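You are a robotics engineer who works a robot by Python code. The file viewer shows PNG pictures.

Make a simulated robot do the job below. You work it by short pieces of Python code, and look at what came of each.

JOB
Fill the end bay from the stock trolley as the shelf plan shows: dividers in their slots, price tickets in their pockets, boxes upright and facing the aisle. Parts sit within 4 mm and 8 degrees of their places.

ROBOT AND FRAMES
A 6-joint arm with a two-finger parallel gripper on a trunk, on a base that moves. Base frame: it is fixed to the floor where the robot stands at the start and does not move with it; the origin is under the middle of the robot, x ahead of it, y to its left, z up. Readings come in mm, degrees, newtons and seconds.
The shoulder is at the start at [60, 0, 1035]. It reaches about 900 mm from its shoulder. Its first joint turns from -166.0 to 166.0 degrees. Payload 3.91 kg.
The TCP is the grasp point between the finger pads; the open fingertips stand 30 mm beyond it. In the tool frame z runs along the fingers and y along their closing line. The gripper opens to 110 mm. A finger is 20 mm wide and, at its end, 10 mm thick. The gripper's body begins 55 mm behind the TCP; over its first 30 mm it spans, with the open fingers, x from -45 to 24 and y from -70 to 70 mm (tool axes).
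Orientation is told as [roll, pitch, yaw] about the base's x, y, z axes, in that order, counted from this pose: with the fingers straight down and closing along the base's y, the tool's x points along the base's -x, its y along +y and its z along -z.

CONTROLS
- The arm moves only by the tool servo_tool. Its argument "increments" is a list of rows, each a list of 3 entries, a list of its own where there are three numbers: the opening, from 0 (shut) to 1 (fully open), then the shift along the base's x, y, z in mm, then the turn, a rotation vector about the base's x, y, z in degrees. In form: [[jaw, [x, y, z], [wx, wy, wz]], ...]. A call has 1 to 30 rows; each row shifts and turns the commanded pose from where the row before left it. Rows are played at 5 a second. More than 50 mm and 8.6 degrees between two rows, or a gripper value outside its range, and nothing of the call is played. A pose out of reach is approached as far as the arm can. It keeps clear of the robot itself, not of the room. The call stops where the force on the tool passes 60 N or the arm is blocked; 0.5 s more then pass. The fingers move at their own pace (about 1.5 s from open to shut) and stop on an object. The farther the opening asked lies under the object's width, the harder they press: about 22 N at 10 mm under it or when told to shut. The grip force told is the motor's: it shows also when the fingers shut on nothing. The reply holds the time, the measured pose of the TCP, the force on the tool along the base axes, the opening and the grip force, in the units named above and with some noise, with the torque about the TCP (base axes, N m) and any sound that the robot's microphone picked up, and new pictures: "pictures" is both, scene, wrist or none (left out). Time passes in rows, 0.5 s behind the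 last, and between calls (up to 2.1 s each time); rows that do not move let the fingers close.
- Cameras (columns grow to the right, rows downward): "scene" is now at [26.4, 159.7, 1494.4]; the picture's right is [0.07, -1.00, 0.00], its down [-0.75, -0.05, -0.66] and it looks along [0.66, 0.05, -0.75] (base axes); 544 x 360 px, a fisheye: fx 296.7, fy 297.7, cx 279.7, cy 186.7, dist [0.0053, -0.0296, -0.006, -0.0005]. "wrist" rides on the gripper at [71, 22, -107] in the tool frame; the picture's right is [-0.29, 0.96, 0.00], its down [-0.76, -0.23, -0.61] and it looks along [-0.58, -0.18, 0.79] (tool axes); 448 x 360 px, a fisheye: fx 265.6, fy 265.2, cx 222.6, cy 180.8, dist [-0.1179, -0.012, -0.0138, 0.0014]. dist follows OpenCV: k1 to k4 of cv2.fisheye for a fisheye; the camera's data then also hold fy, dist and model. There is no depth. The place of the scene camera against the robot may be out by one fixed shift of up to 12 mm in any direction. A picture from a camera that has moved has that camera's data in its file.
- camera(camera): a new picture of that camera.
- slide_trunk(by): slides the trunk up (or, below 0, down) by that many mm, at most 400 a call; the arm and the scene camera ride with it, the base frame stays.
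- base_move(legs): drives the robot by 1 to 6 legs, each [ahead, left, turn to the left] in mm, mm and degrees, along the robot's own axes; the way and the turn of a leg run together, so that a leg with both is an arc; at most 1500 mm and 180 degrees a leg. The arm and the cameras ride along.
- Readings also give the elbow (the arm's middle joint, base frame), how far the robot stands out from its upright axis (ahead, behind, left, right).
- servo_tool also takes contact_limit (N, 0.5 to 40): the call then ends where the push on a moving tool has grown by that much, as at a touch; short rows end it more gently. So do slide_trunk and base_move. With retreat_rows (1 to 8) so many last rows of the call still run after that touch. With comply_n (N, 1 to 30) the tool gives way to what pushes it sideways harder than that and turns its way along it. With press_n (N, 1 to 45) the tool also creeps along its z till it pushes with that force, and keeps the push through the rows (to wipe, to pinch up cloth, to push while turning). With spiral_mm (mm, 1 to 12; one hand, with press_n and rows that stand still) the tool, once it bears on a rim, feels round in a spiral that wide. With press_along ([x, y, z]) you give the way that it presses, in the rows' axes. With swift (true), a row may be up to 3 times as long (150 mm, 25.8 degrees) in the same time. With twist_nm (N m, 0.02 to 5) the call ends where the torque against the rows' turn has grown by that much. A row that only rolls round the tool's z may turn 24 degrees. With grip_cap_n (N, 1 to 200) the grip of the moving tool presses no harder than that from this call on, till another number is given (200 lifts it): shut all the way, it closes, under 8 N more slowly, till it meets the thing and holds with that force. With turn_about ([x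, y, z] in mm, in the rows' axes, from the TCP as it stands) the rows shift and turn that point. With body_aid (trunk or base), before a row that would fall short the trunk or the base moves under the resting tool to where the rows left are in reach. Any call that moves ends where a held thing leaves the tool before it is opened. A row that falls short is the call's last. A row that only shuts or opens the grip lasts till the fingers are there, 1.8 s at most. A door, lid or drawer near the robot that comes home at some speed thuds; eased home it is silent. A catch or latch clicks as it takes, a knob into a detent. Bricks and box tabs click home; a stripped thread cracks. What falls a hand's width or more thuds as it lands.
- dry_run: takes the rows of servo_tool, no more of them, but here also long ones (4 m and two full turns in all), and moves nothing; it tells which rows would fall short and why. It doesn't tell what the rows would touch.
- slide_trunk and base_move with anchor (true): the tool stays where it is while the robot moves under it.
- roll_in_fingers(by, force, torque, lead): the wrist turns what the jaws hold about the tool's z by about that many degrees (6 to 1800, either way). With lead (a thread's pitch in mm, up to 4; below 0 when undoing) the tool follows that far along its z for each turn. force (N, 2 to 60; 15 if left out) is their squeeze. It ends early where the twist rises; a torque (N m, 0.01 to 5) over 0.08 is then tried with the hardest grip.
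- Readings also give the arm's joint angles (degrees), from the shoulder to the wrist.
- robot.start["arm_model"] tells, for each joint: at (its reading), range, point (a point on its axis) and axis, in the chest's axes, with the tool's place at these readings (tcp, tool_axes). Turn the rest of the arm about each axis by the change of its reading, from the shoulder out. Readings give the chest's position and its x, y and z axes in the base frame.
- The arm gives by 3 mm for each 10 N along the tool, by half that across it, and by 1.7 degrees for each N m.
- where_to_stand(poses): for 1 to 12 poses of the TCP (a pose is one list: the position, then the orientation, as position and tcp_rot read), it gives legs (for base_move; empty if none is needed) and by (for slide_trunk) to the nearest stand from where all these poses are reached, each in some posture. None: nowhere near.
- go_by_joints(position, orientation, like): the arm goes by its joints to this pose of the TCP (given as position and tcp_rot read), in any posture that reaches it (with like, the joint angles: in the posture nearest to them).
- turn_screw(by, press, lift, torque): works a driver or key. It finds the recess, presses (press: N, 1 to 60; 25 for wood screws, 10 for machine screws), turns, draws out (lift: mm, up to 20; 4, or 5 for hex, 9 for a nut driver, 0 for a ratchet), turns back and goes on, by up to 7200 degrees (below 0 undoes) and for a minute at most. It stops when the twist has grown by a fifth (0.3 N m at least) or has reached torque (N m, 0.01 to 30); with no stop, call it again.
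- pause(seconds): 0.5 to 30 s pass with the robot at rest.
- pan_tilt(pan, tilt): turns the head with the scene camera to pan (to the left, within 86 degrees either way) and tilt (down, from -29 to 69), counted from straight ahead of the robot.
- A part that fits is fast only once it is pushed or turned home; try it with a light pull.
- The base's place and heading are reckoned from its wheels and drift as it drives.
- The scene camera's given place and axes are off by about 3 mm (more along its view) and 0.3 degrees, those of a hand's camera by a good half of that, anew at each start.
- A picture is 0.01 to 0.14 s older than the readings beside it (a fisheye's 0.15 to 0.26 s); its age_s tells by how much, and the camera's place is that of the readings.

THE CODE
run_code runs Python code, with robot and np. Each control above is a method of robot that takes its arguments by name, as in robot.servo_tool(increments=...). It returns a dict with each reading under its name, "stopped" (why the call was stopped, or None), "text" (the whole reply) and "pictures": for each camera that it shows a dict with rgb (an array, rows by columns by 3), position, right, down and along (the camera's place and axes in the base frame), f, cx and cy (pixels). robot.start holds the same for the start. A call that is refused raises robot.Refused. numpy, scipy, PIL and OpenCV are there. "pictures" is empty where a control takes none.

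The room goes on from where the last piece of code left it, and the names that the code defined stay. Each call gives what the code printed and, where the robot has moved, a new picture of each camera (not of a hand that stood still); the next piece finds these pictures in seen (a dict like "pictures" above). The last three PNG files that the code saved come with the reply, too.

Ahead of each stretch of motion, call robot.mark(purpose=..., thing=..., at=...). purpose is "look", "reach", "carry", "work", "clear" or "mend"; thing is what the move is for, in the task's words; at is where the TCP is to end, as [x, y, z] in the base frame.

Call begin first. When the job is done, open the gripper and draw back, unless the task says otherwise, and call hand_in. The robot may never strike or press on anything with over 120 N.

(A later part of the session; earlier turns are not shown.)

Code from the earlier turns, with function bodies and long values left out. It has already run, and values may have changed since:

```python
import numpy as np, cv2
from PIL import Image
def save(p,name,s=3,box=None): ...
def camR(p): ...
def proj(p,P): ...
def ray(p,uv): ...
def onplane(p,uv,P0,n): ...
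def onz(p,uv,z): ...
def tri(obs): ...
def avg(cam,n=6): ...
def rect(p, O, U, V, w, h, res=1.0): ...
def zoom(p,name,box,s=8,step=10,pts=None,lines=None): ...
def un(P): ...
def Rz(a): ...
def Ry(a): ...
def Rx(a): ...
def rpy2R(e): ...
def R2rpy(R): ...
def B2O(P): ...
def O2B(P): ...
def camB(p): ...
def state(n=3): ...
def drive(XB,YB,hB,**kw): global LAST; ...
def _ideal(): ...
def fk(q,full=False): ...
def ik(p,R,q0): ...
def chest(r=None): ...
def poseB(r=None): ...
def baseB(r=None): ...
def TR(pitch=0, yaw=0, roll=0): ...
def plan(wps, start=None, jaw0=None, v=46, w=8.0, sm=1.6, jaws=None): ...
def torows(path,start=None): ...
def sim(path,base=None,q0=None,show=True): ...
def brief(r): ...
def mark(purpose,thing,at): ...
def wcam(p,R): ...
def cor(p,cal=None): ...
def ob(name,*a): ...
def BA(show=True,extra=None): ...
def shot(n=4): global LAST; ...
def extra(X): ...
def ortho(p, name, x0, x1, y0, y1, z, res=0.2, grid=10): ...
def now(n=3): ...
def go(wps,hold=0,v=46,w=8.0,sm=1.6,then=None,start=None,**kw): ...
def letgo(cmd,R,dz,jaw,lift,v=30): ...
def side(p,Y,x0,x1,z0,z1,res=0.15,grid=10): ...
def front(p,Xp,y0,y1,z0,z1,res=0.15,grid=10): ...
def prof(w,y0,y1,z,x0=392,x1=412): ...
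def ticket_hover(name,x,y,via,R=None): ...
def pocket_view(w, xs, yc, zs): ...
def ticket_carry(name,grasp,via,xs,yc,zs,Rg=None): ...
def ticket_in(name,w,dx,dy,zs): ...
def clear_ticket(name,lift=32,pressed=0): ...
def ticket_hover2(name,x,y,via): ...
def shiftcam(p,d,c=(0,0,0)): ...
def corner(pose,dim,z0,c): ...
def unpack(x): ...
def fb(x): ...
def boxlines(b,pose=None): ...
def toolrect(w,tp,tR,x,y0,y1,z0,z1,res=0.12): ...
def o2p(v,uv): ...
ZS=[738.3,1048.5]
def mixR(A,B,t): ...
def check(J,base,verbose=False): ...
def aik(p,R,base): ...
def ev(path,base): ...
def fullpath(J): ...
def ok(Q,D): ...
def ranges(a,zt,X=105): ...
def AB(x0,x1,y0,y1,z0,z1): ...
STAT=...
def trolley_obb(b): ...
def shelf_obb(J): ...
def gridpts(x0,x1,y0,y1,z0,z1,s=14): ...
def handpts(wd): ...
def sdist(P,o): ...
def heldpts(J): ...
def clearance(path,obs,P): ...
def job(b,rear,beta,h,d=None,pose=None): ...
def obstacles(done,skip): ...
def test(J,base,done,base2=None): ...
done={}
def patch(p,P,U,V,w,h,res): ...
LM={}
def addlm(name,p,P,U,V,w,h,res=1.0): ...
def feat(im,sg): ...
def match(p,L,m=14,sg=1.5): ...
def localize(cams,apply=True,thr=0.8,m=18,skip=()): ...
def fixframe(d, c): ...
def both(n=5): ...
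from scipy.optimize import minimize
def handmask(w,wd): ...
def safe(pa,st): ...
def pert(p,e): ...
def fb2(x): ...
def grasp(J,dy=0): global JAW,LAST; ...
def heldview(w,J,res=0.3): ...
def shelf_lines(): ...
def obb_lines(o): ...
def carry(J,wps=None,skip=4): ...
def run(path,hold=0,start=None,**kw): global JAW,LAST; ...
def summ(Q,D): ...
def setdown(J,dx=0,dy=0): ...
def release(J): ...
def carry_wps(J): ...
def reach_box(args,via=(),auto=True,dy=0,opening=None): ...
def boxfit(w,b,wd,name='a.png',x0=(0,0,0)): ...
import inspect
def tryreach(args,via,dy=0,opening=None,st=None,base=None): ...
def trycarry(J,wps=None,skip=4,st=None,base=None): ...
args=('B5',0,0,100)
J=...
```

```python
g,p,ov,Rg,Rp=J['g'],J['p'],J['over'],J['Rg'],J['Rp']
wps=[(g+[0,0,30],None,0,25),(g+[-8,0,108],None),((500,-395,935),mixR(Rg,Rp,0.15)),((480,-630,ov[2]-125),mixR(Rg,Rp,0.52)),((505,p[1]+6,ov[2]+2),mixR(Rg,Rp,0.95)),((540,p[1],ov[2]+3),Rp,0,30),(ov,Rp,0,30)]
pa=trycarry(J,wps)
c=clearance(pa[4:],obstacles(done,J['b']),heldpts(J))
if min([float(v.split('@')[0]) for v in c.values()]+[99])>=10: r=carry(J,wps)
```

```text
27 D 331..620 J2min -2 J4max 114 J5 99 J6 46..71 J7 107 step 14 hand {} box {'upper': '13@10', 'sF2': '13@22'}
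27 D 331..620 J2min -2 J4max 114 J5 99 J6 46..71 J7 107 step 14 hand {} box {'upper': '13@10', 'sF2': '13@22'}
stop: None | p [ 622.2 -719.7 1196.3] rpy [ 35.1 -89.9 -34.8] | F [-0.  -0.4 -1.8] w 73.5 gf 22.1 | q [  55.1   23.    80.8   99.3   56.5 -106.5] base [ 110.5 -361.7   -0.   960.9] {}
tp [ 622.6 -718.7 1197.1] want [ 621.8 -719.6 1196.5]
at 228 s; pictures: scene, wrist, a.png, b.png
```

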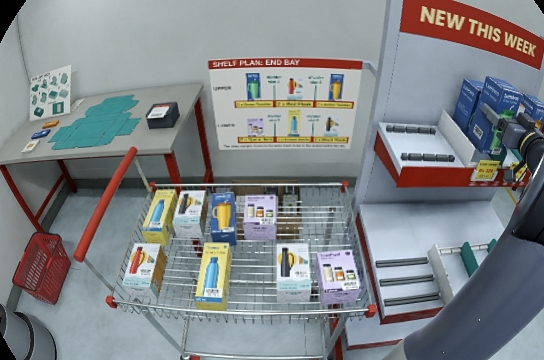

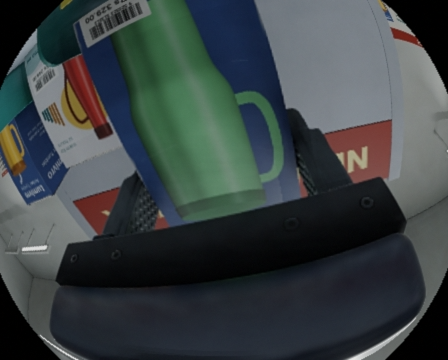

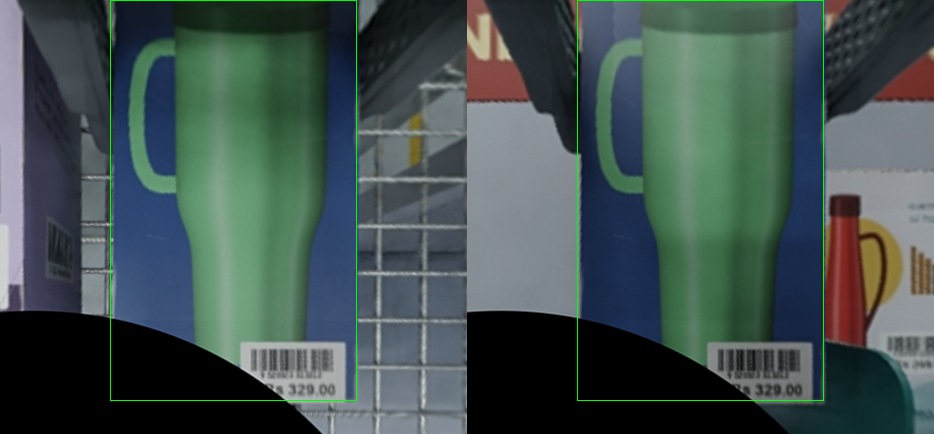

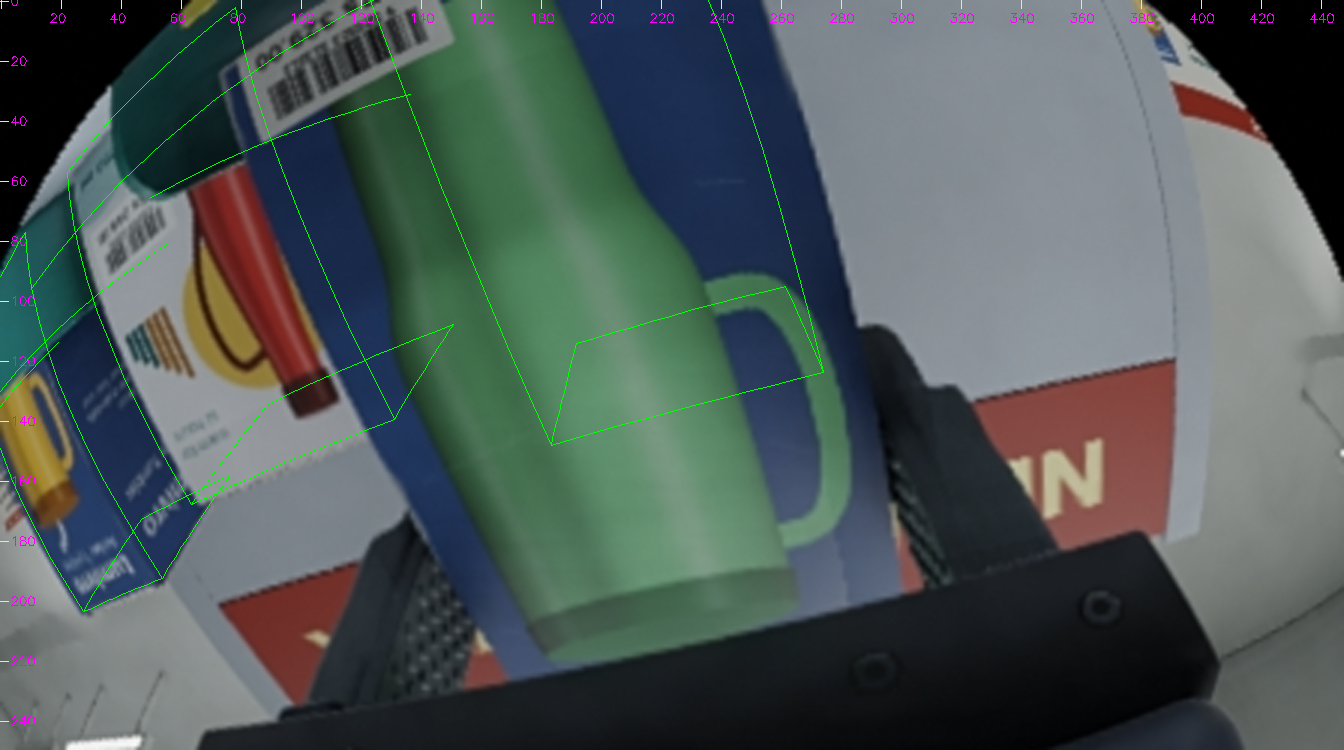

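```python
if setdown(J,dx=0.3): release(J)
```

```text
code82:10: UserWarning: Gimbal lock detected. Setting third angle to zero since it is not possible to uniquely determine all angles.
  brief(LAST); return LAST
stop: stopped in row 9: the force on the tool changed by as much as was asked; the commanded pose now lies on the row's line, as far along as the tool got | p [ 627.2 -719.8 1163.5] rpy [  0.2 -90.    0. ] | F [ 0.8  1.3 -1.3] w 73.5 gf 22.0 | q [  54.5   25.4   83.3  102.7   56.9 -112.4] base [ 110.5 -361.7   -0.   960.8] {}
above nominal 16.1 [ 627.9 -720.7 1164.6] stopped
at 230 s; pictures: scene, wrist
```

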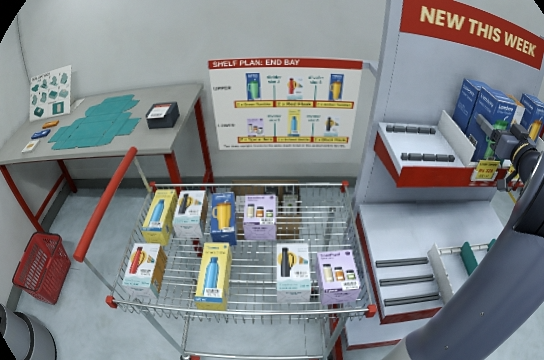

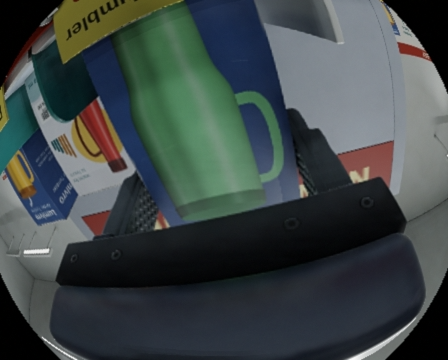

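```python
print({k:(np.round(v[0],1).tolist(),np.round(v[1],1).tolist()) for k,v in STAT.items()})
s,w=both(4)
Image.fromarray(np.hstack([heldview(J['wo'],J),heldview(w,J)])).save('a.png')
zoom(w,'b.png',(0,0,448,250),3,step=20,lines=shelf_lines())
zoom(s,'c.png',(420,60,544,200),8,step=20,lines=shelf_lines())
print(w['tp'])
```

```text
{'upper': ([698.0, -760.0, 1021.2], [102.0, 280.0, 27.2]), 'lower': ([598.0, -760.0, 711.0], [202.0, 280.0, 27.0]), 'back': ([817.5, -761.5, 725.0], [22.5, 283.5, 725.0]), 'plan': ([904.5, -242.5, 1032.5], [5.5, 227.5, 152.5]), 'tr_f': ([424.0, -102.5, 717.5], [6.0, 347.5, 37.5]), 'tr_b': ([884.5, -102.5, 718.5], [5.5, 347.5, 38.5]), 'tr_r': ([654.0, -446.0, 716.5], [236.0, 4.0, 36.5]), 'tr_l': ([654.0, 240.5, 716.5], [236.0, 4.5, 36.5]), 'handle': ([665.0, 260.5, 910.0], [225.0, 17.5, 20.0]), 'hpost1': ([444.0, 254.0, 825.0], [26.0, 16.0, 75.0]), 'hpost2': ([872.5, 254.0, 825.0], [17.5, 16.0, 75.0]), 'div00': ([499.0, -659.5, 768.3], [90.0, 2.0, 30.0]), 'div01': ([499.0, -779.2, 768.3], [90.0, 2.0, 30.0]), 'div02': ([499.0, -899.2, 768.3], [90.0, 2.0, 30.0]), 'div03': ([499.0, -1019.0, 768.3], [90.0, 2.0, 30.0]), 'tick0': ([401.0, -839.5, 741.8], [2.0, 156.5, 28.5]), 'rail0': ([411.5, -839.5, 744.3], [8.5, 179.5, 6.0]), 'div10': ([699.0, -659.5, 1078.5], [90.0, 2.0, 30.0]), 'div11': ([699.0, -779.2, 1078.5], [90.0, 2.0, 30.0]), 'div12': ([699.0, -899.2, 1078.5], [90.0, 2.0, 30.0]), 'div13': ([699.0, -1019.0, 1078.5], [90.0, 2.0, 30.0]), 'tick1': ([601.0, -839.5, 1052.0], [2.0, 156.5, 28.5]), 'rail1': ([611.5, -839.5, 1054.5], [8.5, 179.5, 6.0]), 'rack': ([697.0, -565.0, 1056.0], [93.0, 75.0, 8.0])}
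[ 627.9 -720.7 1164.6]
at 230 s; pictures: a.png, b.png, c.png
```

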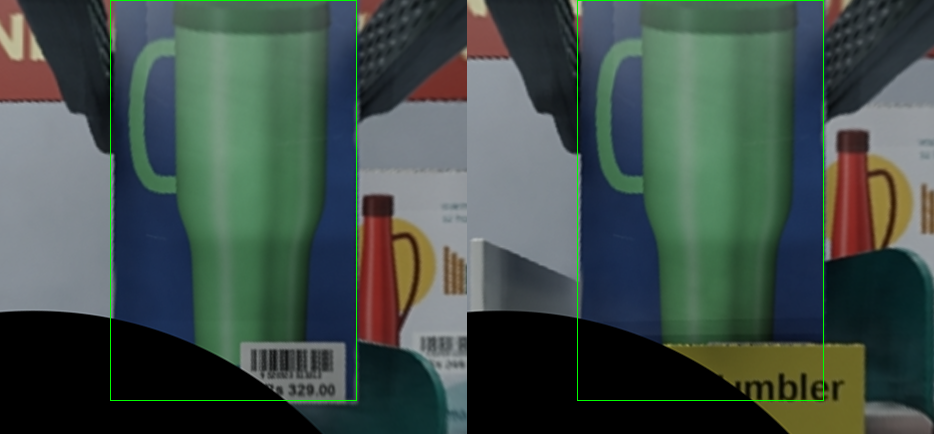

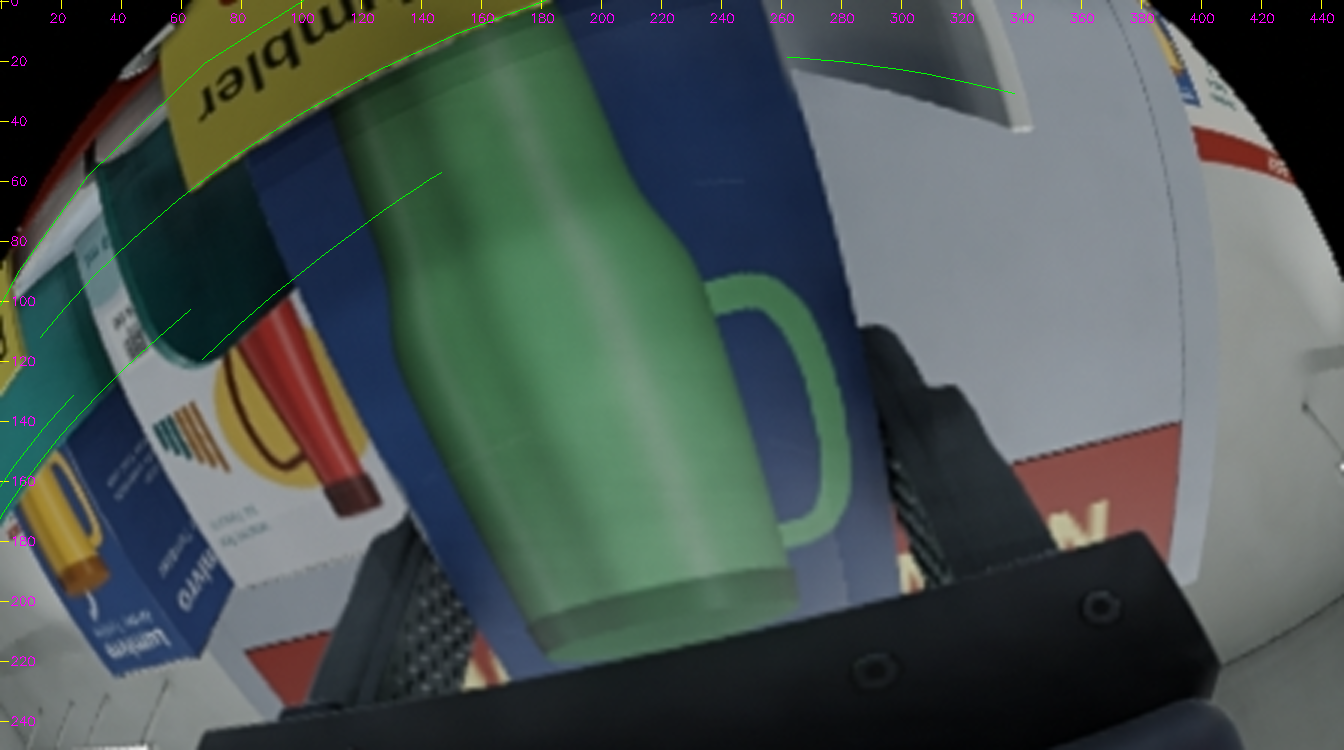

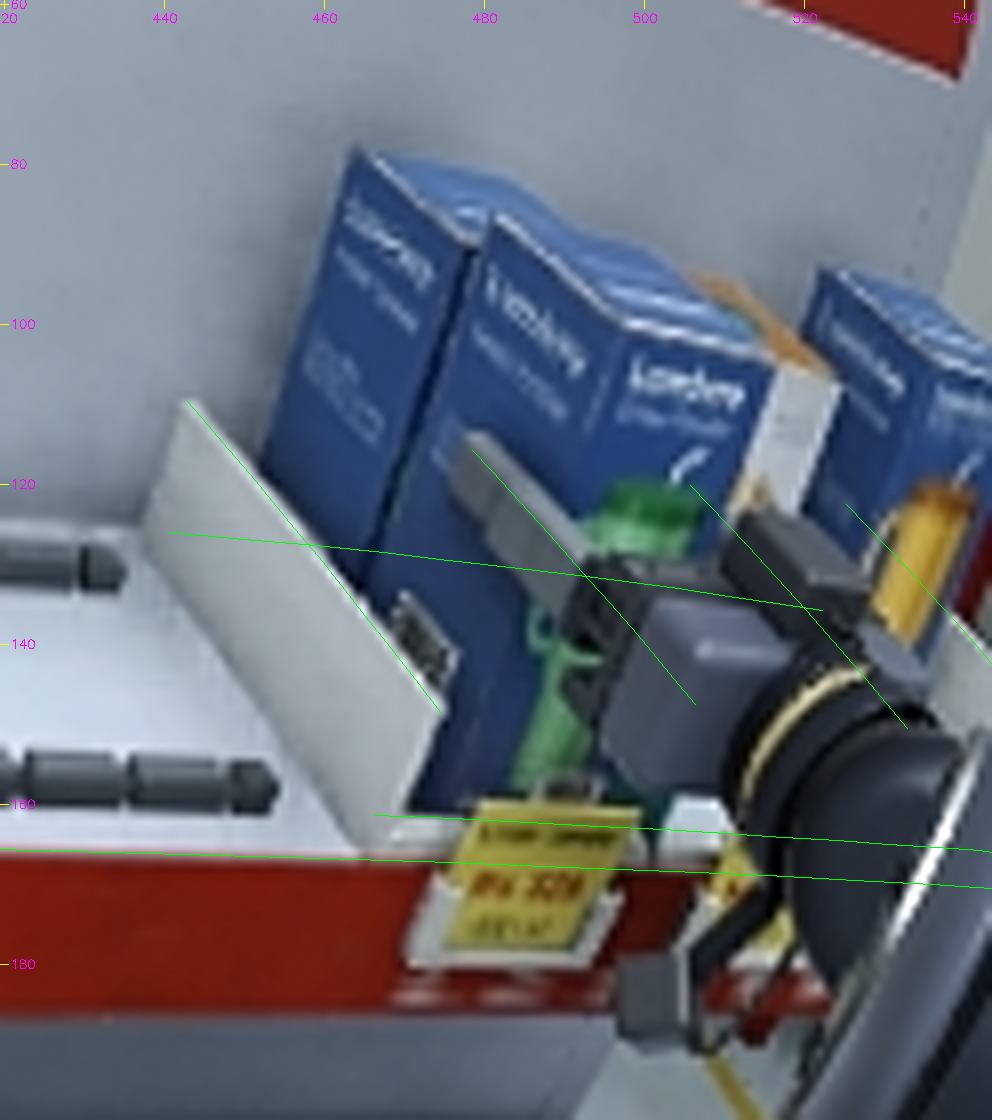

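```python
st=now(); p=J['p']+[3,0,0]; mark('mend',J['name'],p)
pa=plan([(p+[0,0,17],J['Rp'],0,4),(p+[0,0,6],None,0,4),(p+[0,0,-4],None,0,3)],start=st,sm=0.5)
print(st[0]); r=run(pa,start=st,contact_limit=5); w=cor(shot(4)); J['wp']=w
print('above nominal %.1f'%(w['tp'][2]-p[2]),w['tp'])
J['press']=0 if r['stopped'] else max(0,w['tp'][2]-(p[2]-4))
if abs(w['tp'][2]-p[2])<4.5: release(J)
```

```text
[ 627.9 -720.7 1164.6]
stop: stopped in row 8: the force on the tool changed by as much as was asked; the commanded pose now lies on the row's line, as far along as the tool got | p [ 631.2 -717.3 1149.6] rpy [-150.8  -89.5  151.1] | F [ 0.1  0.9 -1.2] w 73.5 gf 21.7 | q [  54.    26.6   84.5  105.    57.2 -115.9] base [ 110.5 -361.6   -0.   960.8] {}
above nominal 2.8 [ 631.9 -718.1 1151.3]
stop: None | p [ 579.8 -717.4 1151.2] rpy [ 144.8  -89.5 -144.5] | F [-0.3  0.3  1.2] w 86.5 gf 0.1 | q [  59.9   22.6   90.1  102.9   62.9 -115.7] base [ 110.5 -361.7   -0.   960.9] {}
at 234 s; pictures: scene, wrist, a.png
```

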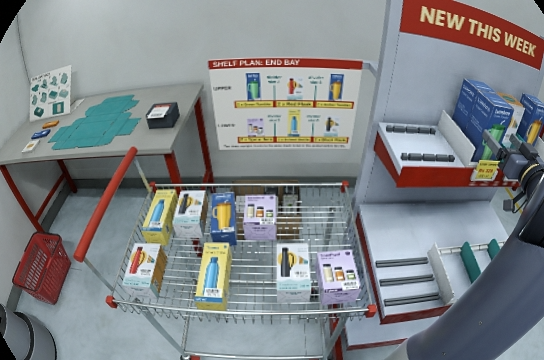

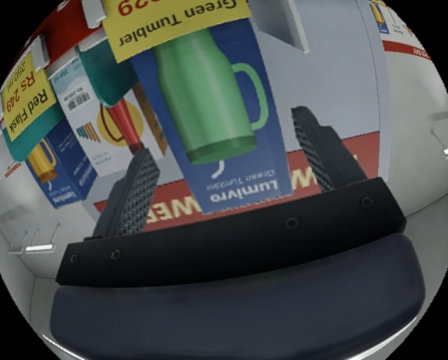

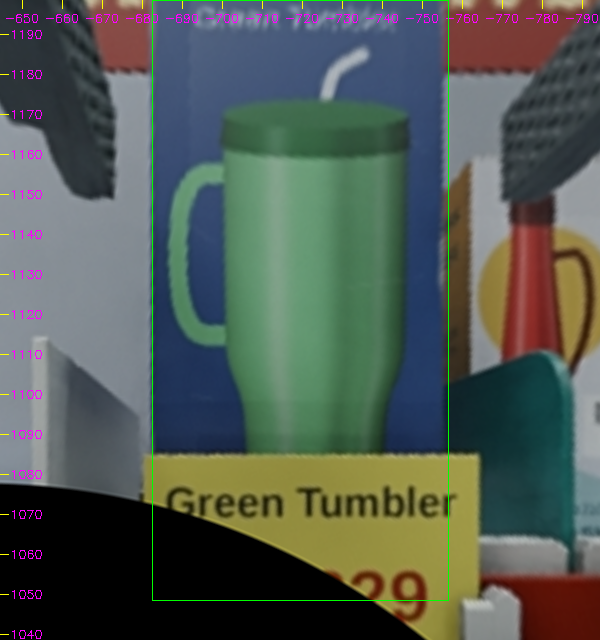

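```python
import warnings; warnings.filterwarnings('ignore')
def shelffit(w,K,wd=None,fixz=False,zmin=None,name=None):
    b=K['b']; L=LM[b]; T=cv2.GaussianBlur(L['T'].astype(np.float32),(0,0),0.6); M=dict(w); m=(1-handmask(w,wd or K['W']+12))*255; m[:3]=0; m[:,:3]=0; m[:,-3:]=0; M['rgb']=m
    c=np.array([K['p'][0]-K['d'],K['p'][1],ZS[K['lv']]+K['H']/2])
    def get(p,x):
        d=np.array([x[0],x[1],0 if fixz else x[2]]); return patch(p,c+d,np.array([0,-1.,0]),np.array([0,0,-1.]),L['w'],L['h'],1.0)
    wb=dict(w); wb['rgb']=cv2.GaussianBlur(w['rgb'],(0,0),1.0).astype(np.float32); x=np.zeros(3)
    for it in range(2):
        mk=cv2.erode((get(M,x)>245).astype(np.uint8),np.ones((9,9),np.uint8),borderValue=1)>0
        zz=c[2]+L['h']/2-np.arange(mk.shape[0]); mk&=(zz>ZS[K['lv']]+(zmin if zmin is not None else (10 if K['rear'] else 45)))[:,None]; mk&=(np.abs(zz-c[2])<K['H']/2-3)[:,None]
        yy=np.arange(mk.shape[1])-L['w']/2; mk&=(np.abs(yy)<K['W']/2-3)[None]
        def cost(x):
            I=get(wb,x)[mk]; t=T[mk]; I=I/I.mean(0)-1; t=t/t.mean(0)-1
            return 1-(I*t).sum()/np.sqrt((I*I).sum()*(t*t).sum())
        s=minimize(cost,x,method='Nelder-Mead',options=dict(initial_simplex=x+np.array([[0,0,0],[2,0,0],[0,2,0],[0,0,2.]]),xatol=0.05,fatol=1e-5)); x=s.x
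    return np.round(x,1).tolist(),round(1-s.fun,3)
for b,K in done.items(): print(b,LM[b]['w'],LM[b]['h'],shelffit(K['wr'],K),shelffit(K['wr'],K,fixz=True))
s,w=both(4)
zoom(s,'c.png',(420,60,544,200),8,step=20,lines=sum([obb_lines(shelf_obb(K)) for K in done.values()],[]))
```

```text
F4 68 164 ([-3.0, -0.5, 1.7], np.float64(0.919)) ([-3.4, -0.4, 1.2], np.float64(0.903))
B6 84 144 ([0.5, -1.4, 1.7], np.float64(0.925)) ([-1.2, -1.3, 1.9], np.float64(0.916))
F2 68 164 ([-2.5, -0.6, -1.1], np.float64(0.909)) ([-1.6, -0.8, 2.9], np.float64(0.898))
B5 68 164 ([5.5, 0.6, 4.2], np.float64(0.816)) ([-0.7, 1.2, 1.8], np.float64(0.8))
at 234 s; pictures: c.png
```

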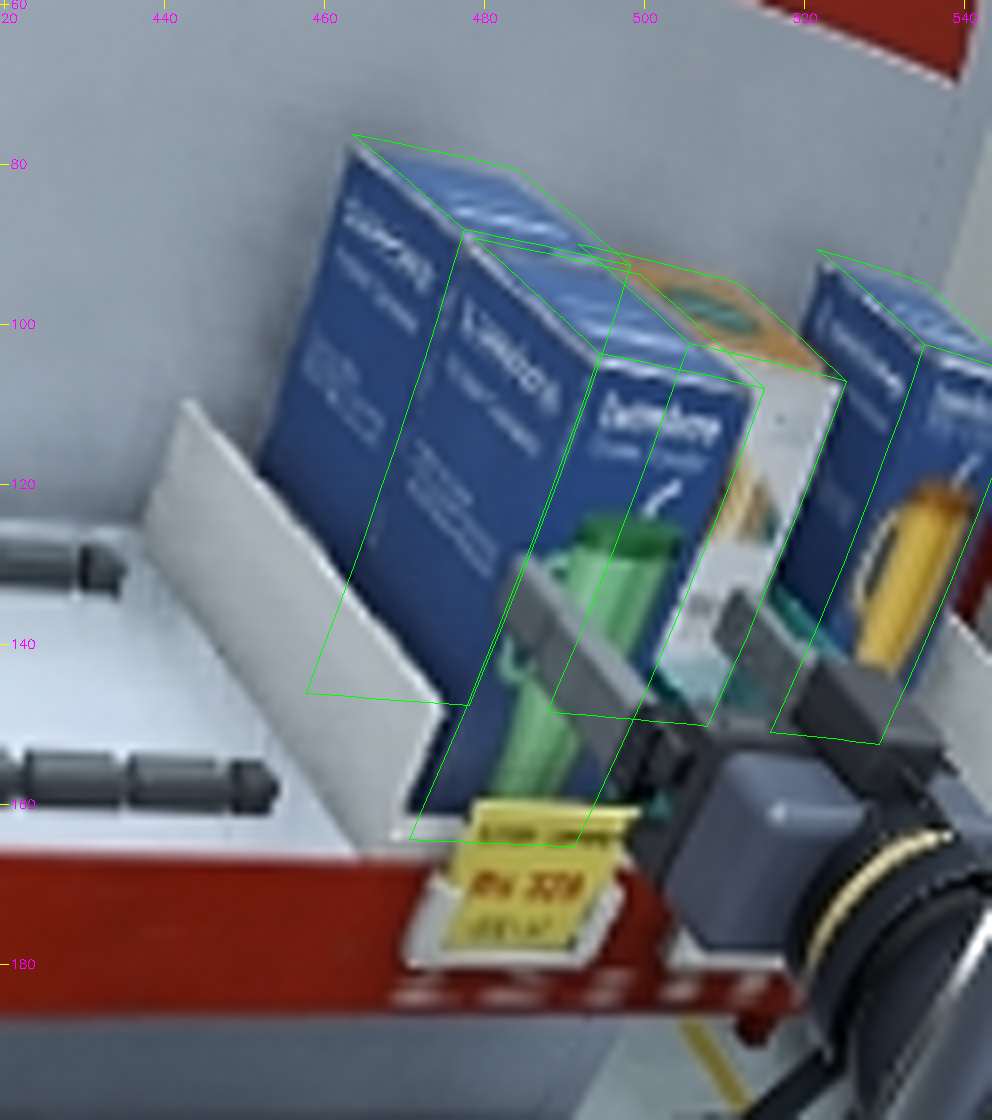

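```python
def tryvia(via,st=None,base=None,wd=96):
    st=st or now(); pa=plan(via,start=st)
    print(len(pa),summ(*ev(pa,base if base is not None else baseB())),clearance(pa,obstacles(done,None),handpts(wd))); return pa
args=('F1',0,-5,90); Jt=job(*args); op=Jt['open']; hov=Jt['g']+[0,-3,50]; print(Jt['g'],op*110)
via=[((545,-705,1152),TR(80),op),((515,-570,1100),TR(50),op),((530,-300,960),TR(20),op),((560,90,835),Jt['Rg'],op),(hov+[0,-14,8],Jt['Rg'],op,30),(hov,Jt['Rg'],op,12)]
pa=tryvia(via)
w=done['F2']['w']
im=ortho(w,748.3,450,700,100,300,0.4) if False else None
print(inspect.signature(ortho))
```

```text
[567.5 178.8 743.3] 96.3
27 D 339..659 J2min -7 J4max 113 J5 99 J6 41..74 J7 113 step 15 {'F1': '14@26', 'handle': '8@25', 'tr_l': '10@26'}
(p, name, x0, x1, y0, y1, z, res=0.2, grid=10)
at 234 s; pictures: none, as the robot has not moved
```

```python
for mid in ([((550,-700,1152),TR(76),op),((525,-580,1100),TR(42),op),((540,-300,950),TR(14),op)],
            [((552,-700,1150),TR(76),op),((520,-590,1080),TR(40),op),((545,-330,930),TR(12),op)],
            [((552,-705,1150),TR(74),op),((520,-610,1090),TR(38),op),((540,-380,960),TR(12),op)]):
    via=mid+[((562,90,835),Jt['Rg'],op),(hov+[0,-14,8],Jt['Rg'],op,30),(hov,Jt['Rg'],op,12)]
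    pa=tryvia(via)
ortho(done['F2']['w'],'a.png',440,680,110,290,749,0.3)
s,w=both(4); ortho(s,'b.png',400,900,90,300,750,0.5)
```

```text
28 D 365..659 J2min -2 J4max 108 J5 99 J6 48..74 J7 113 step 12 {'F1': '14@27', 'handle': '8@26', 'tr_l': '10@27'}
28 D 364..659 J2min 1 J4max 108 J5 99 J6 47..74 J7 113 step 12 {'F1': '14@27', 'handle': '8@26', 'tr_l': '10@27'}
29 D 382..659 J2min 2 J4max 105 J5 99 J6 51..74 J7 113 step 11 {'F1': '14@28', 'tr_l': '10@28', 'handle': '8@27'}
Traceback (most recent call last):
  File "code104", line 6, in <module>
    ortho(done['F2']['w'],'a.png',440,680,110,290,749,0.3)
    ~~~~~^^^^^^^^^^^^^^^^^^^^^^^^^^^^^^^^^^^^^^^^^^^^^^^^^
  File "code19", line 22, in ortho
    im=np.ascontiguousarray(rect(p,[x1,y0,z],[0,-1,0],[-1,0,0],y0-y1,x1-x0,res))
                            ~~~~^^^^^^^^^^^^^^^^^^^^^^^^^^^^^^^^^^^^^^^^^^^^^^^
  File "code2", line 44, in rect
    return cv2.remap(p['rgb'],uv[...,0],uv[...,1],cv2.INTER_CUBIC)
           ~~~~~~~~~^^^^^^^^^^^^^^^^^^^^^^^^^^^^^^^^^^^^^^^^^^^^^^
cv2.error: OpenCV(4.12.0) /io/opencv/modules/imgproc/src/imgwarp.cpp:1703: error: (-215:Assertion failed) !_map1.empty() in function 'remap'
at 234 s; pictures: none, as the robot has not moved
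```

```python
ortho(done['F2']['w'],'a.png',440,680,290,110,749,0.3)
s,w=both(4); ortho(s,'b.png',400,900,300,90,750,0.5)
```

```text
at 234 s; pictures: a.png, b.png
```

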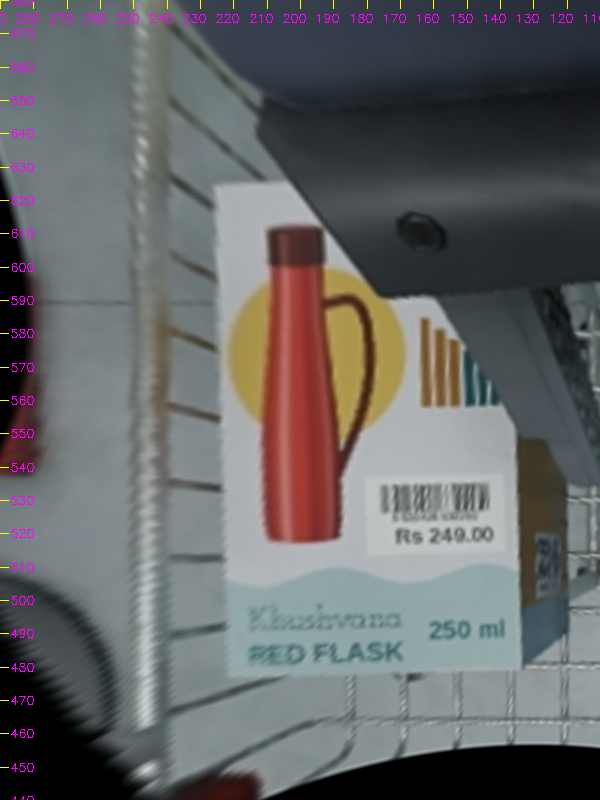

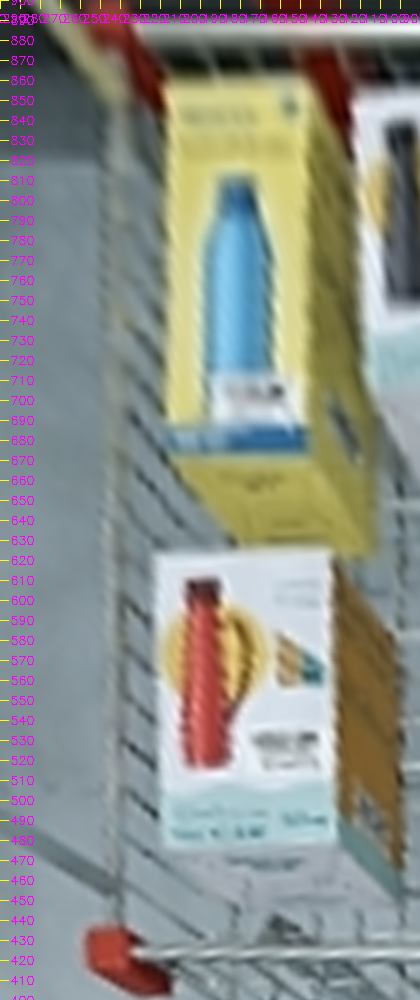

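```python
hov=Jt['g']+[0,-3,58]; mark('reach',Jt['name'],Jt['g'])
via=[((552,-700,1150),TR(76),op),((520,-590,1080),TR(40),op),((545,-330,930),TR(12),op),((562,90,835),Jt['Rg'],op),(hov+[0,-14,6],Jt['Rg'],op,30),(hov,Jt['Rg'],op,12)]
st=now(); pa=tryvia(via,st)
if safe(pa,st):
    r=run(pa,start=st,hold=2 if len(pa)<=28 else 0)
    w=cor(shot(5)); pose,q=boxfit(w,'F1',r['grip_width'],'c.png'); wh=w; print(w['tp'],w['position'],pose)
    ortho(w,'a.png',440,680,290,110,749,0.3)
```

```text
28 D 364..659 J2min 1 J4max 108 J5 99 J6 47..75 J7 113 step 12 {'handle': '1@27'}
stop: None | p [569.1 177.4 800.6] rpy [ 0.1 -5.2  2.2] | F [-0.3  0.3  0.5] w 96.5 gf 0.1 | q [-54.7  71.6  29.9  -4.1  75.2  53.4] base [ 110.5 -361.7   -0.   960.6] {}
F1 offset [2.18, -1.52, 0.0] ncc 0.870 seen 0.94
[569.9 177.1 801. ] [489.4 196.2 898.5] [553.7 176.8   1.8]
at 241 s; pictures: scene, wrist, c.png, a.png
```

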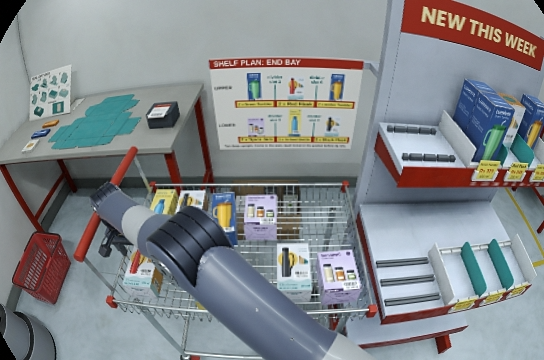

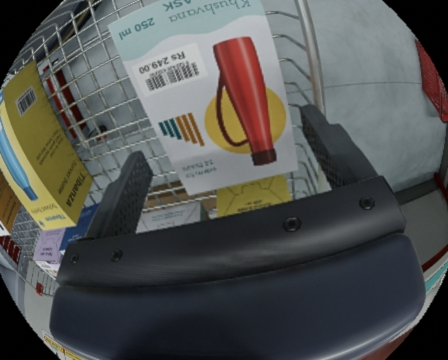

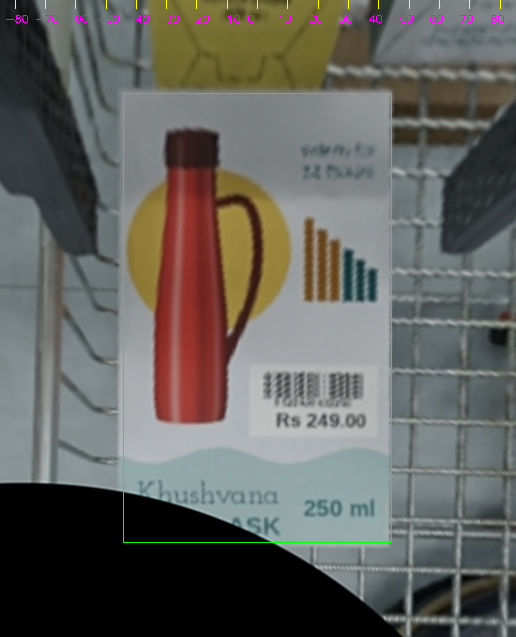

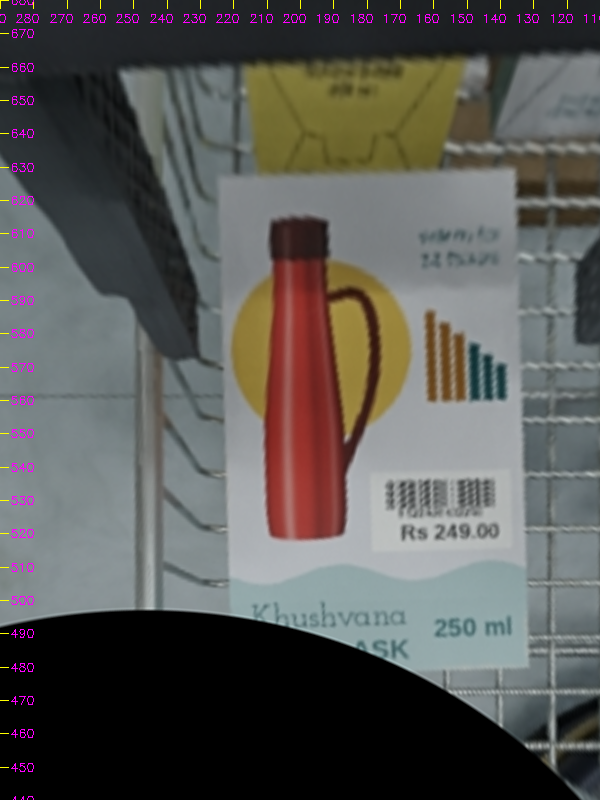

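```python
STAT['tr_l']=(np.array([654,245.3,716.5]),np.array([236,3.8,36.5]),STAT['tr_l'][2])
pose=np.array([553.7,177.3,1.6]); J=job('F1',0,-5,90,pose=pose); J['w']=wh; print(J['g'])
st=now(); print(st[0])
pa=plan([(J['g']+[0,0,44],J['Rg'],J['open'],6),(J['g'],None,None,5)],start=st,sm=0.8)
r=run(pa,start=st,contact_limit=6)
if not r['stopped']:
    LAST=robot.servo_tool(increments=[[0,[0,0,0],[0,0,0]]]*2); JAW=0; brief(LAST); print(LAST.get('mean force')); J['wg']=cor(shot(4)); print(J['wg']['tp'])
    g,p,ov,Rg,Rp=J['g'],J['p'],J['over'],J['Rg'],J['Rp']
    wps=[(g+[0,-8,28],None,0,22),(g+[-2,-45,104],None),((510,-330,940),mixR(Rg,Rp,0.12)),((480,-620,ov[2]-125),mixR(Rg,Rp,0.52)),((500,p[1]+30,ov[2]+3),mixR(Rg,Rp,0.97)),((535,p[1],ov[2]+3),Rp,0,34),(ov,Rp,0,32)]
    pa=trycarry(J,wps,skip=0)
```

```text
[569.7 177.7 743.3]
[569.9 177.1 801. ]
stop: None | p [568.5 177.3 743.5] rpy [ 0.  -5.   1.7] | F [-0.6 -0.2 -0.3] w 96.5 gf 0.1 | q [-54.7  76.4  30.4  -4.2  70.1  54.3] base [ 110.5 -361.7   -0.   960.6] {}
stop: None | p [568.6 177.6 743.7] rpy [ 0.1 -5.   1.3] | F [ 1.5 -1.8  2.7] w 87.9 gf 21.3 | q [-54.8  76.6  30.   -4.2  70.4  54.7] base [ 110.6 -361.8   -0.   960.6] {}
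[0.29, -0.13, 1.31]
[569.1 178.2 743.6]
32 D 316..659 J2min -5 J4max 117 J5 101 J6 41..75 J7 106 step 17 hand {'tr_l': '7@0', 'handle': '15@1'} box {'div11': '10@28', 'sB6': '13@31', 'div12': '14@30'}
at 245 s; pictures: scene, wrist
```

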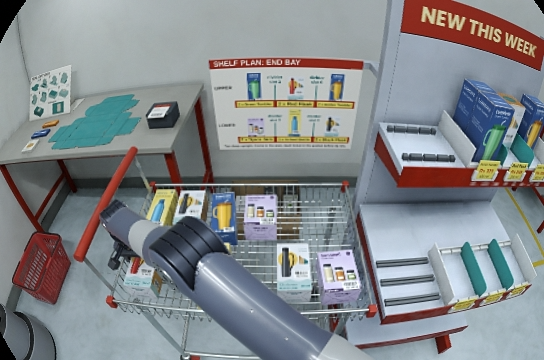

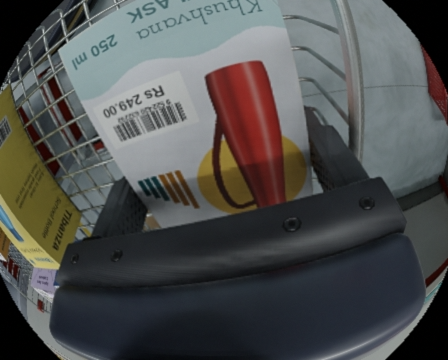

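```python
for mids in ([((520,-340,930),mixR(Rg,Rp,0.08)),((488,-650,ov[2]-140),mixR(Rg,Rp,0.48))],
             [((520,-380,940),mixR(Rg,Rp,0.12)),((488,-680,ov[2]-120),mixR(Rg,Rp,0.55))],
             [((515,-400,930),mixR(Rg,Rp,0.15)),((490,-690,ov[2]-125),mixR(Rg,Rp,0.58))]):
    wps=[(g+[0,-8,28],None,0,24),(g+[-2,-50,104],None)]+mids+[((505,p[1]+12,ov[2]+2),mixR(Rg,Rp,0.97)),((540,p[1],ov[2]+3),Rp,0,36),(ov,Rp,0,34)]
    pa=trycarry(J,wps,skip=0)
```

```text
32 D 332..659 J2min -0 J4max 114 J5 101 J6 42..74 J7 105 step 15 hand {'tr_l': '7@0'} box {'upper': '14@19', 'div11': '13@28', 'sB6': '13@31', 'div12': '14@30'}
32 D 334..659 J2min 0 J4max 114 J5 101 J6 42..74 J7 105 step 15 hand {'tr_l': '7@0'} box {'upper': '10@19', 'div11': '13@28', 'sB6': '13@31', 'div12': '14@30'}
32 D 322..659 J2min 2 J4max 116 J5 101 J6 38..74 J7 105 step 16 hand {'tr_l': '7@0'} box {'upper': '10@20', 'div11': '13@28', 'sB6': '13@31', 'div12': '14@30'}
at 245 s; pictures: none, as the robot has not moved
```

```python
wps=[(g+[0,-8,28],None,0,26),(g+[-2,-50,104],None,0,49),((520,-340,930),mixR(Rg,Rp,0.08),0,49.5),((488,-650,ov[2]-140),mixR(Rg,Rp,0.48),0,49.5),((505,p[1]+12,ov[2]+2),mixR(Rg,Rp,0.97),0,49),((540,p[1],ov[2]+3),Rp,0,40),(ov,Rp,0,38)]
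pa=trycarry(J,wps,skip=0)
if len(pa)<=30: r=carry(J,wps)
```

```text
30 D 332..659 J2min -0 J4max 114 J5 101 J6 42..75 J7 105 step 16 hand {'tr_l': '7@0', 'handle': '16@0'} box {'upper': '14@18', 'div11': '12@26', 'sB6': '13@29', 'div12': '14@28'}
30 D 332..659 J2min -0 J4max 114 J5 101 J6 42..75 J7 105 step 16 hand {} box {'upper': '14@14', 'div11': '12@22', 'sB6': '13@25', 'div12': '14@24'}
stop: None | p [ 620.4 -840.9 1186.3] rpy [ 178.2  -85.  -178. ] | F [ 0.1 -1.2 -2.3] w 87.9 gf 21.7 | q [  62.5   40.    60.2  100.7   64.3 -103.8] base [ 110.5 -361.7   -0.   960.6] {}
tp [ 620.2 -838.4 1185.8] want [ 621.8 -839.3 1186.5]
at 252 s; pictures: scene, wrist, a.png, b.png
```

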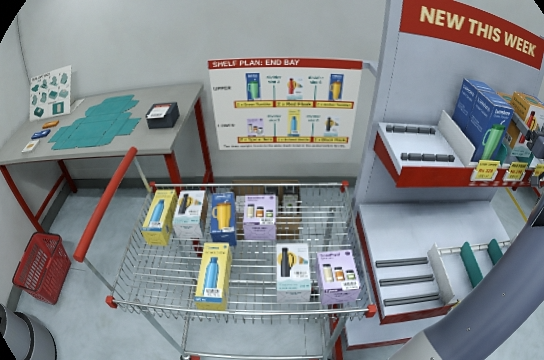

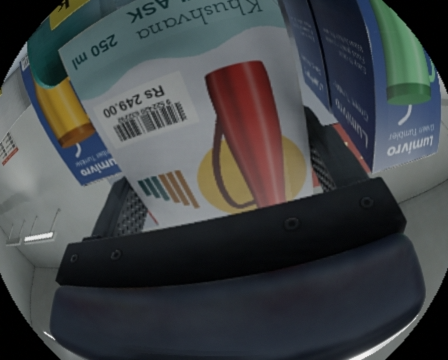

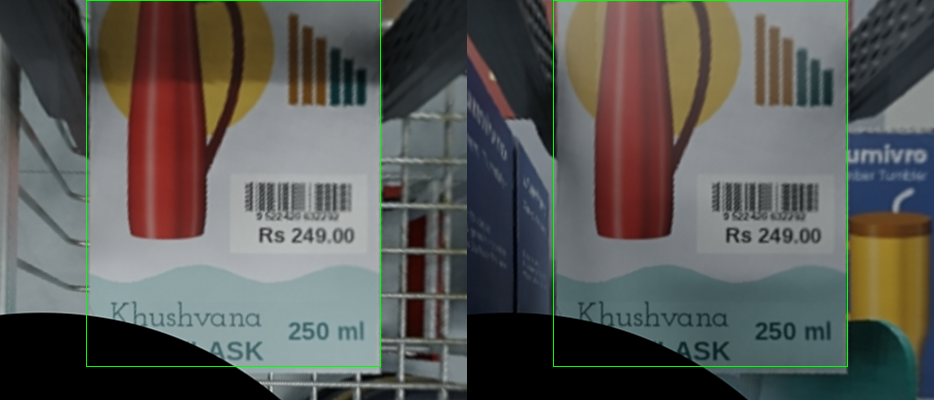

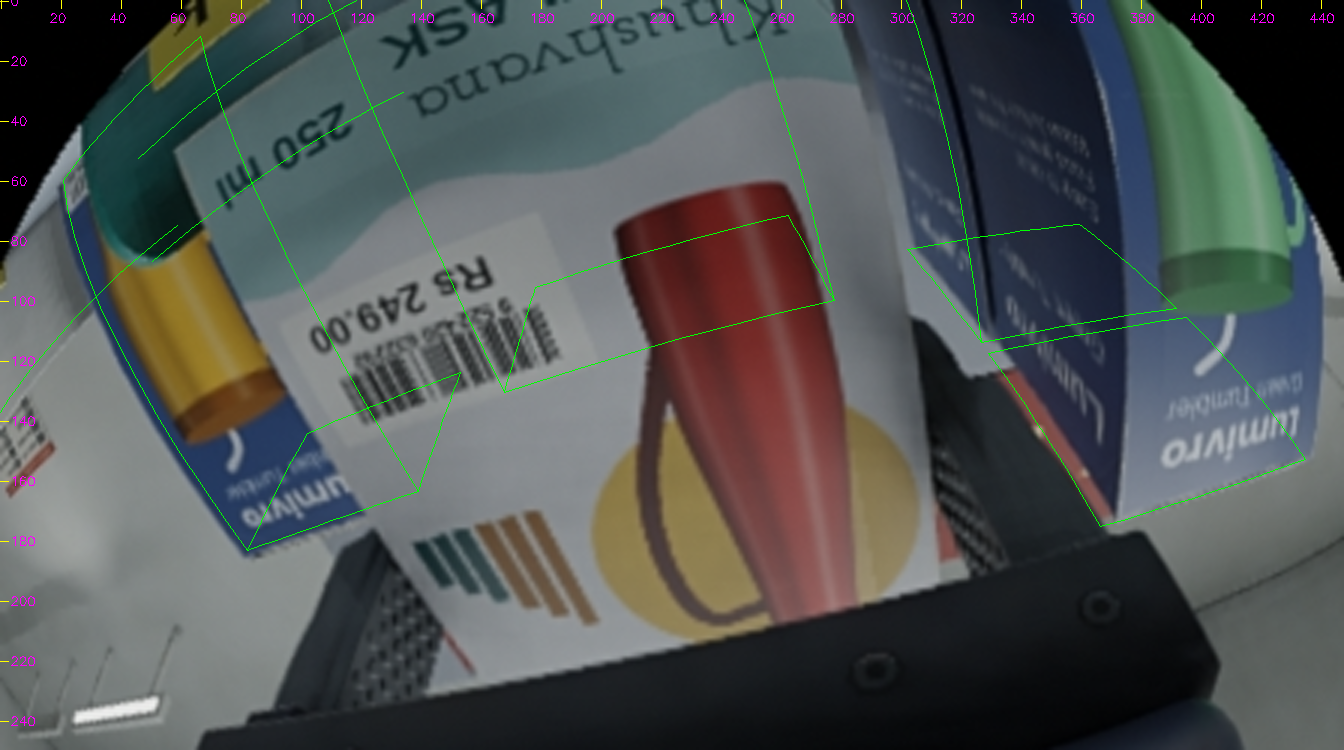

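```python
def setfront(J,dx=0,dy=0,dz=0):
    st=now(); p=J['p']+[dx,dy,dz]
    pa=plan([(p+[2.5,0,22],J['Rp'],0,5),(p+[2.5,0,9],None,0,5),(p+[1,0,3],None,0,4),(p+[1,0,-4],None,0,3)],start=st,sm=0.8)
    r=run(pa,start=st,contact_limit=5); w=cor(shot(3)); J['wp']=w
    print('above nominal %.1f'%(w['tp'][2]-p[2]),w['tp'],'stopped' if r['stopped'] else 'ran out')
    J['press']=0 if r['stopped'] else max(0,w['tp'][2]-(p[2]-4))
    return abs(w['tp'][2]-p[2])<4.5
if setfront(J,dz=2): release(J); print(shelffit(J['wr'],J),shelffit(J['wr'],J,fixz=True))
```

```text
stop: stopped in row 13: the force on the tool changed by as much as was asked; the commanded pose now lies on the row's line, as far along as the tool got | p [ 631.3 -839.9 1142. ] rpy [-177.4  -85.   177.6] | F [-0.3 -0.1 -0.8] w 87.9 gf 22.1 | q [  61.6   43.2   62.6  103.6   64.6 -110.4] base [ 110.5 -361.7   -0.   960.5] {}
above nominal 2.6 [ 631.5 -840.7 1143.1] stopped
stop: None | p [ 579.6 -839.4 1143.7] rpy [-177.8  -85.   178.6] | F [ 0.4 -0.   0.7] w 100.0 gf 0.1 | q [  66.7   40.    68.   102.3   70.3 -111.3] base [ 110.5 -361.7   -0.   960.6] {}
([-1.1, -1.7, 1.8], np.float64(0.92)) ([-3.2, -1.3, 2.8], np.float64(0.915))
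at 256 s; pictures: scene, wrist, a.png
```

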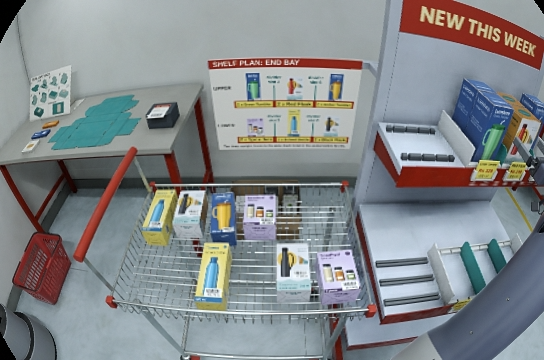

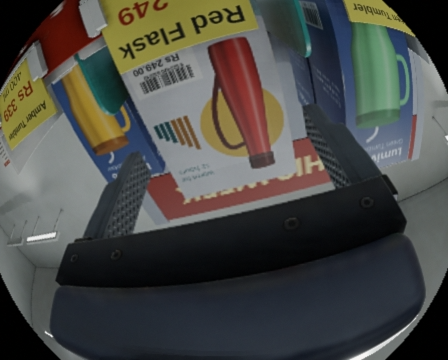

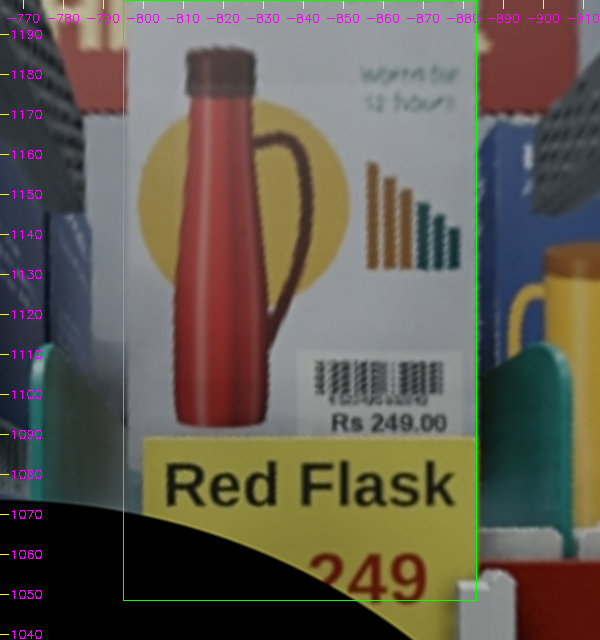

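```python
args=('B3',0,-8,98)
for via in ([((552,-822,1146),TR(84)),((520,-610,1085),TR(42)),((560,-340,935),TR(16)),((720,-95,855),TR(9,5))],
            [((552,-822,1146),TR(84)),((518,-620,1080),TR(42)),((560,-370,935),TR(16))]):
    tryreach(args,via)
```

```text
26 D 365..663 J2min 2 J4max 108 J5 99 J6 44..72 J7 110 step 12 {'B3': '13@25'} g [776.1 -34.8 743.3]
26 D 369..663 J2min 3 J4max 107 J5 99 J6 44..72 J7 110 step 13 {'B3': '13@25'} g [776.1 -34.8 743.3]
at 256 s; pictures: none, as the robot has not moved
```

```python
J=reach_box(('B3',0,-8,98),via=[((552,-822,1146),TR(84)),((518,-620,1080),TR(42)),((560,-360,935),TR(16)),((730,-85,850),TR(9,5))])
print(J and J['ok'])
if J and J['ok']:
    g,p,ov,Rg,Rp=J['g'],J['p'],J['over'],J['Rg'],J['Rp']
    for mids in ([((520,-380,935),mixR(Rg,Rp,0.1)),((488,-680,ov[2]-140),mixR(Rg,Rp,0.5))],[((525,-390,935),mixR(Rg,Rp,0.1)),((486,-740,ov[2]-110),mixR(Rg,Rp,0.55))]):
        wps=[(g+[0,0,30],None,0,26),(g+[-8,-6,106],None,0,49)]+[m+(0,49.5) for m in mids]+[((505,p[1]+14,ov[2]+2),mixR(Rg,Rp,0.97),0,49),((540,p[1],ov[2]+3),Rp,0,40),(ov,Rp,0,38)]
        pa=trycarry(J,wps,skip=0)
```

```text
clear {'B3': '13@25'} D 367..663 J2min 3 J4max 107 J5 99 J6 44..72 J7 110 step 12 26
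stop: None | p [777.5 -34.7 790.5] rpy [-0.2 -8.3  6.7] | F [ 0.9  0.9 -0.2] w 82.0 gf 0.1 | q [-29.3  73.4  28.3  -3.5  70.7  23.5] base [ 110.5 -361.7   -0.   959.9] {}
B3 offset [1.29, -1.16, 0.11] ncc 0.892 seen 0.90
tp [778.4 -35.8 790.5] grasp [777.4 -35.9 743.3]
clear {'B2': '13@8', 'B4': '14@10'}
stop: None | p [777.2 -35.3 742.4] rpy [-0.2 -8.2  6.7] | F [-0.3  0.2  0.5] w 82.0 gf 0.1 | q [-29.4  77.1  29.4  -3.6  66.   24. ] base [ 110.5 -361.7   -0.   959.9] {}
stop: None | p [777.5 -35.5 742.3] rpy [-0.2 -8.2  6.7] | F [ 0.8 -0.6  1.3] w 73.2 gf 22.3 | q [-29.4  77.2  29.2  -3.6  66.2  23.9] base [ 110.5 -361.6   -0.   959.9] {}
mean force [-0.15, 0.14, 0.25]
True
29 D 330..680 J2min 1 J4max 114 J5 97 J6 41..77 J7 101 step 16 hand {} box {'upper': '-1@16', 'rail1': '13@18', 'tick1': '9@18', 'sF4': '13@28'}
29 D 339..680 J2min 3 J4max 113 J5 97 J6 42..78 J7 99 step 15 hand {} box {'upper': '-4@16', 'rack': '14@18', 'tick1': '5@18', 'rail1': '9@18', 'sF4': '13@28'}
at 266 s; pictures: scene, wrist, c.png
```

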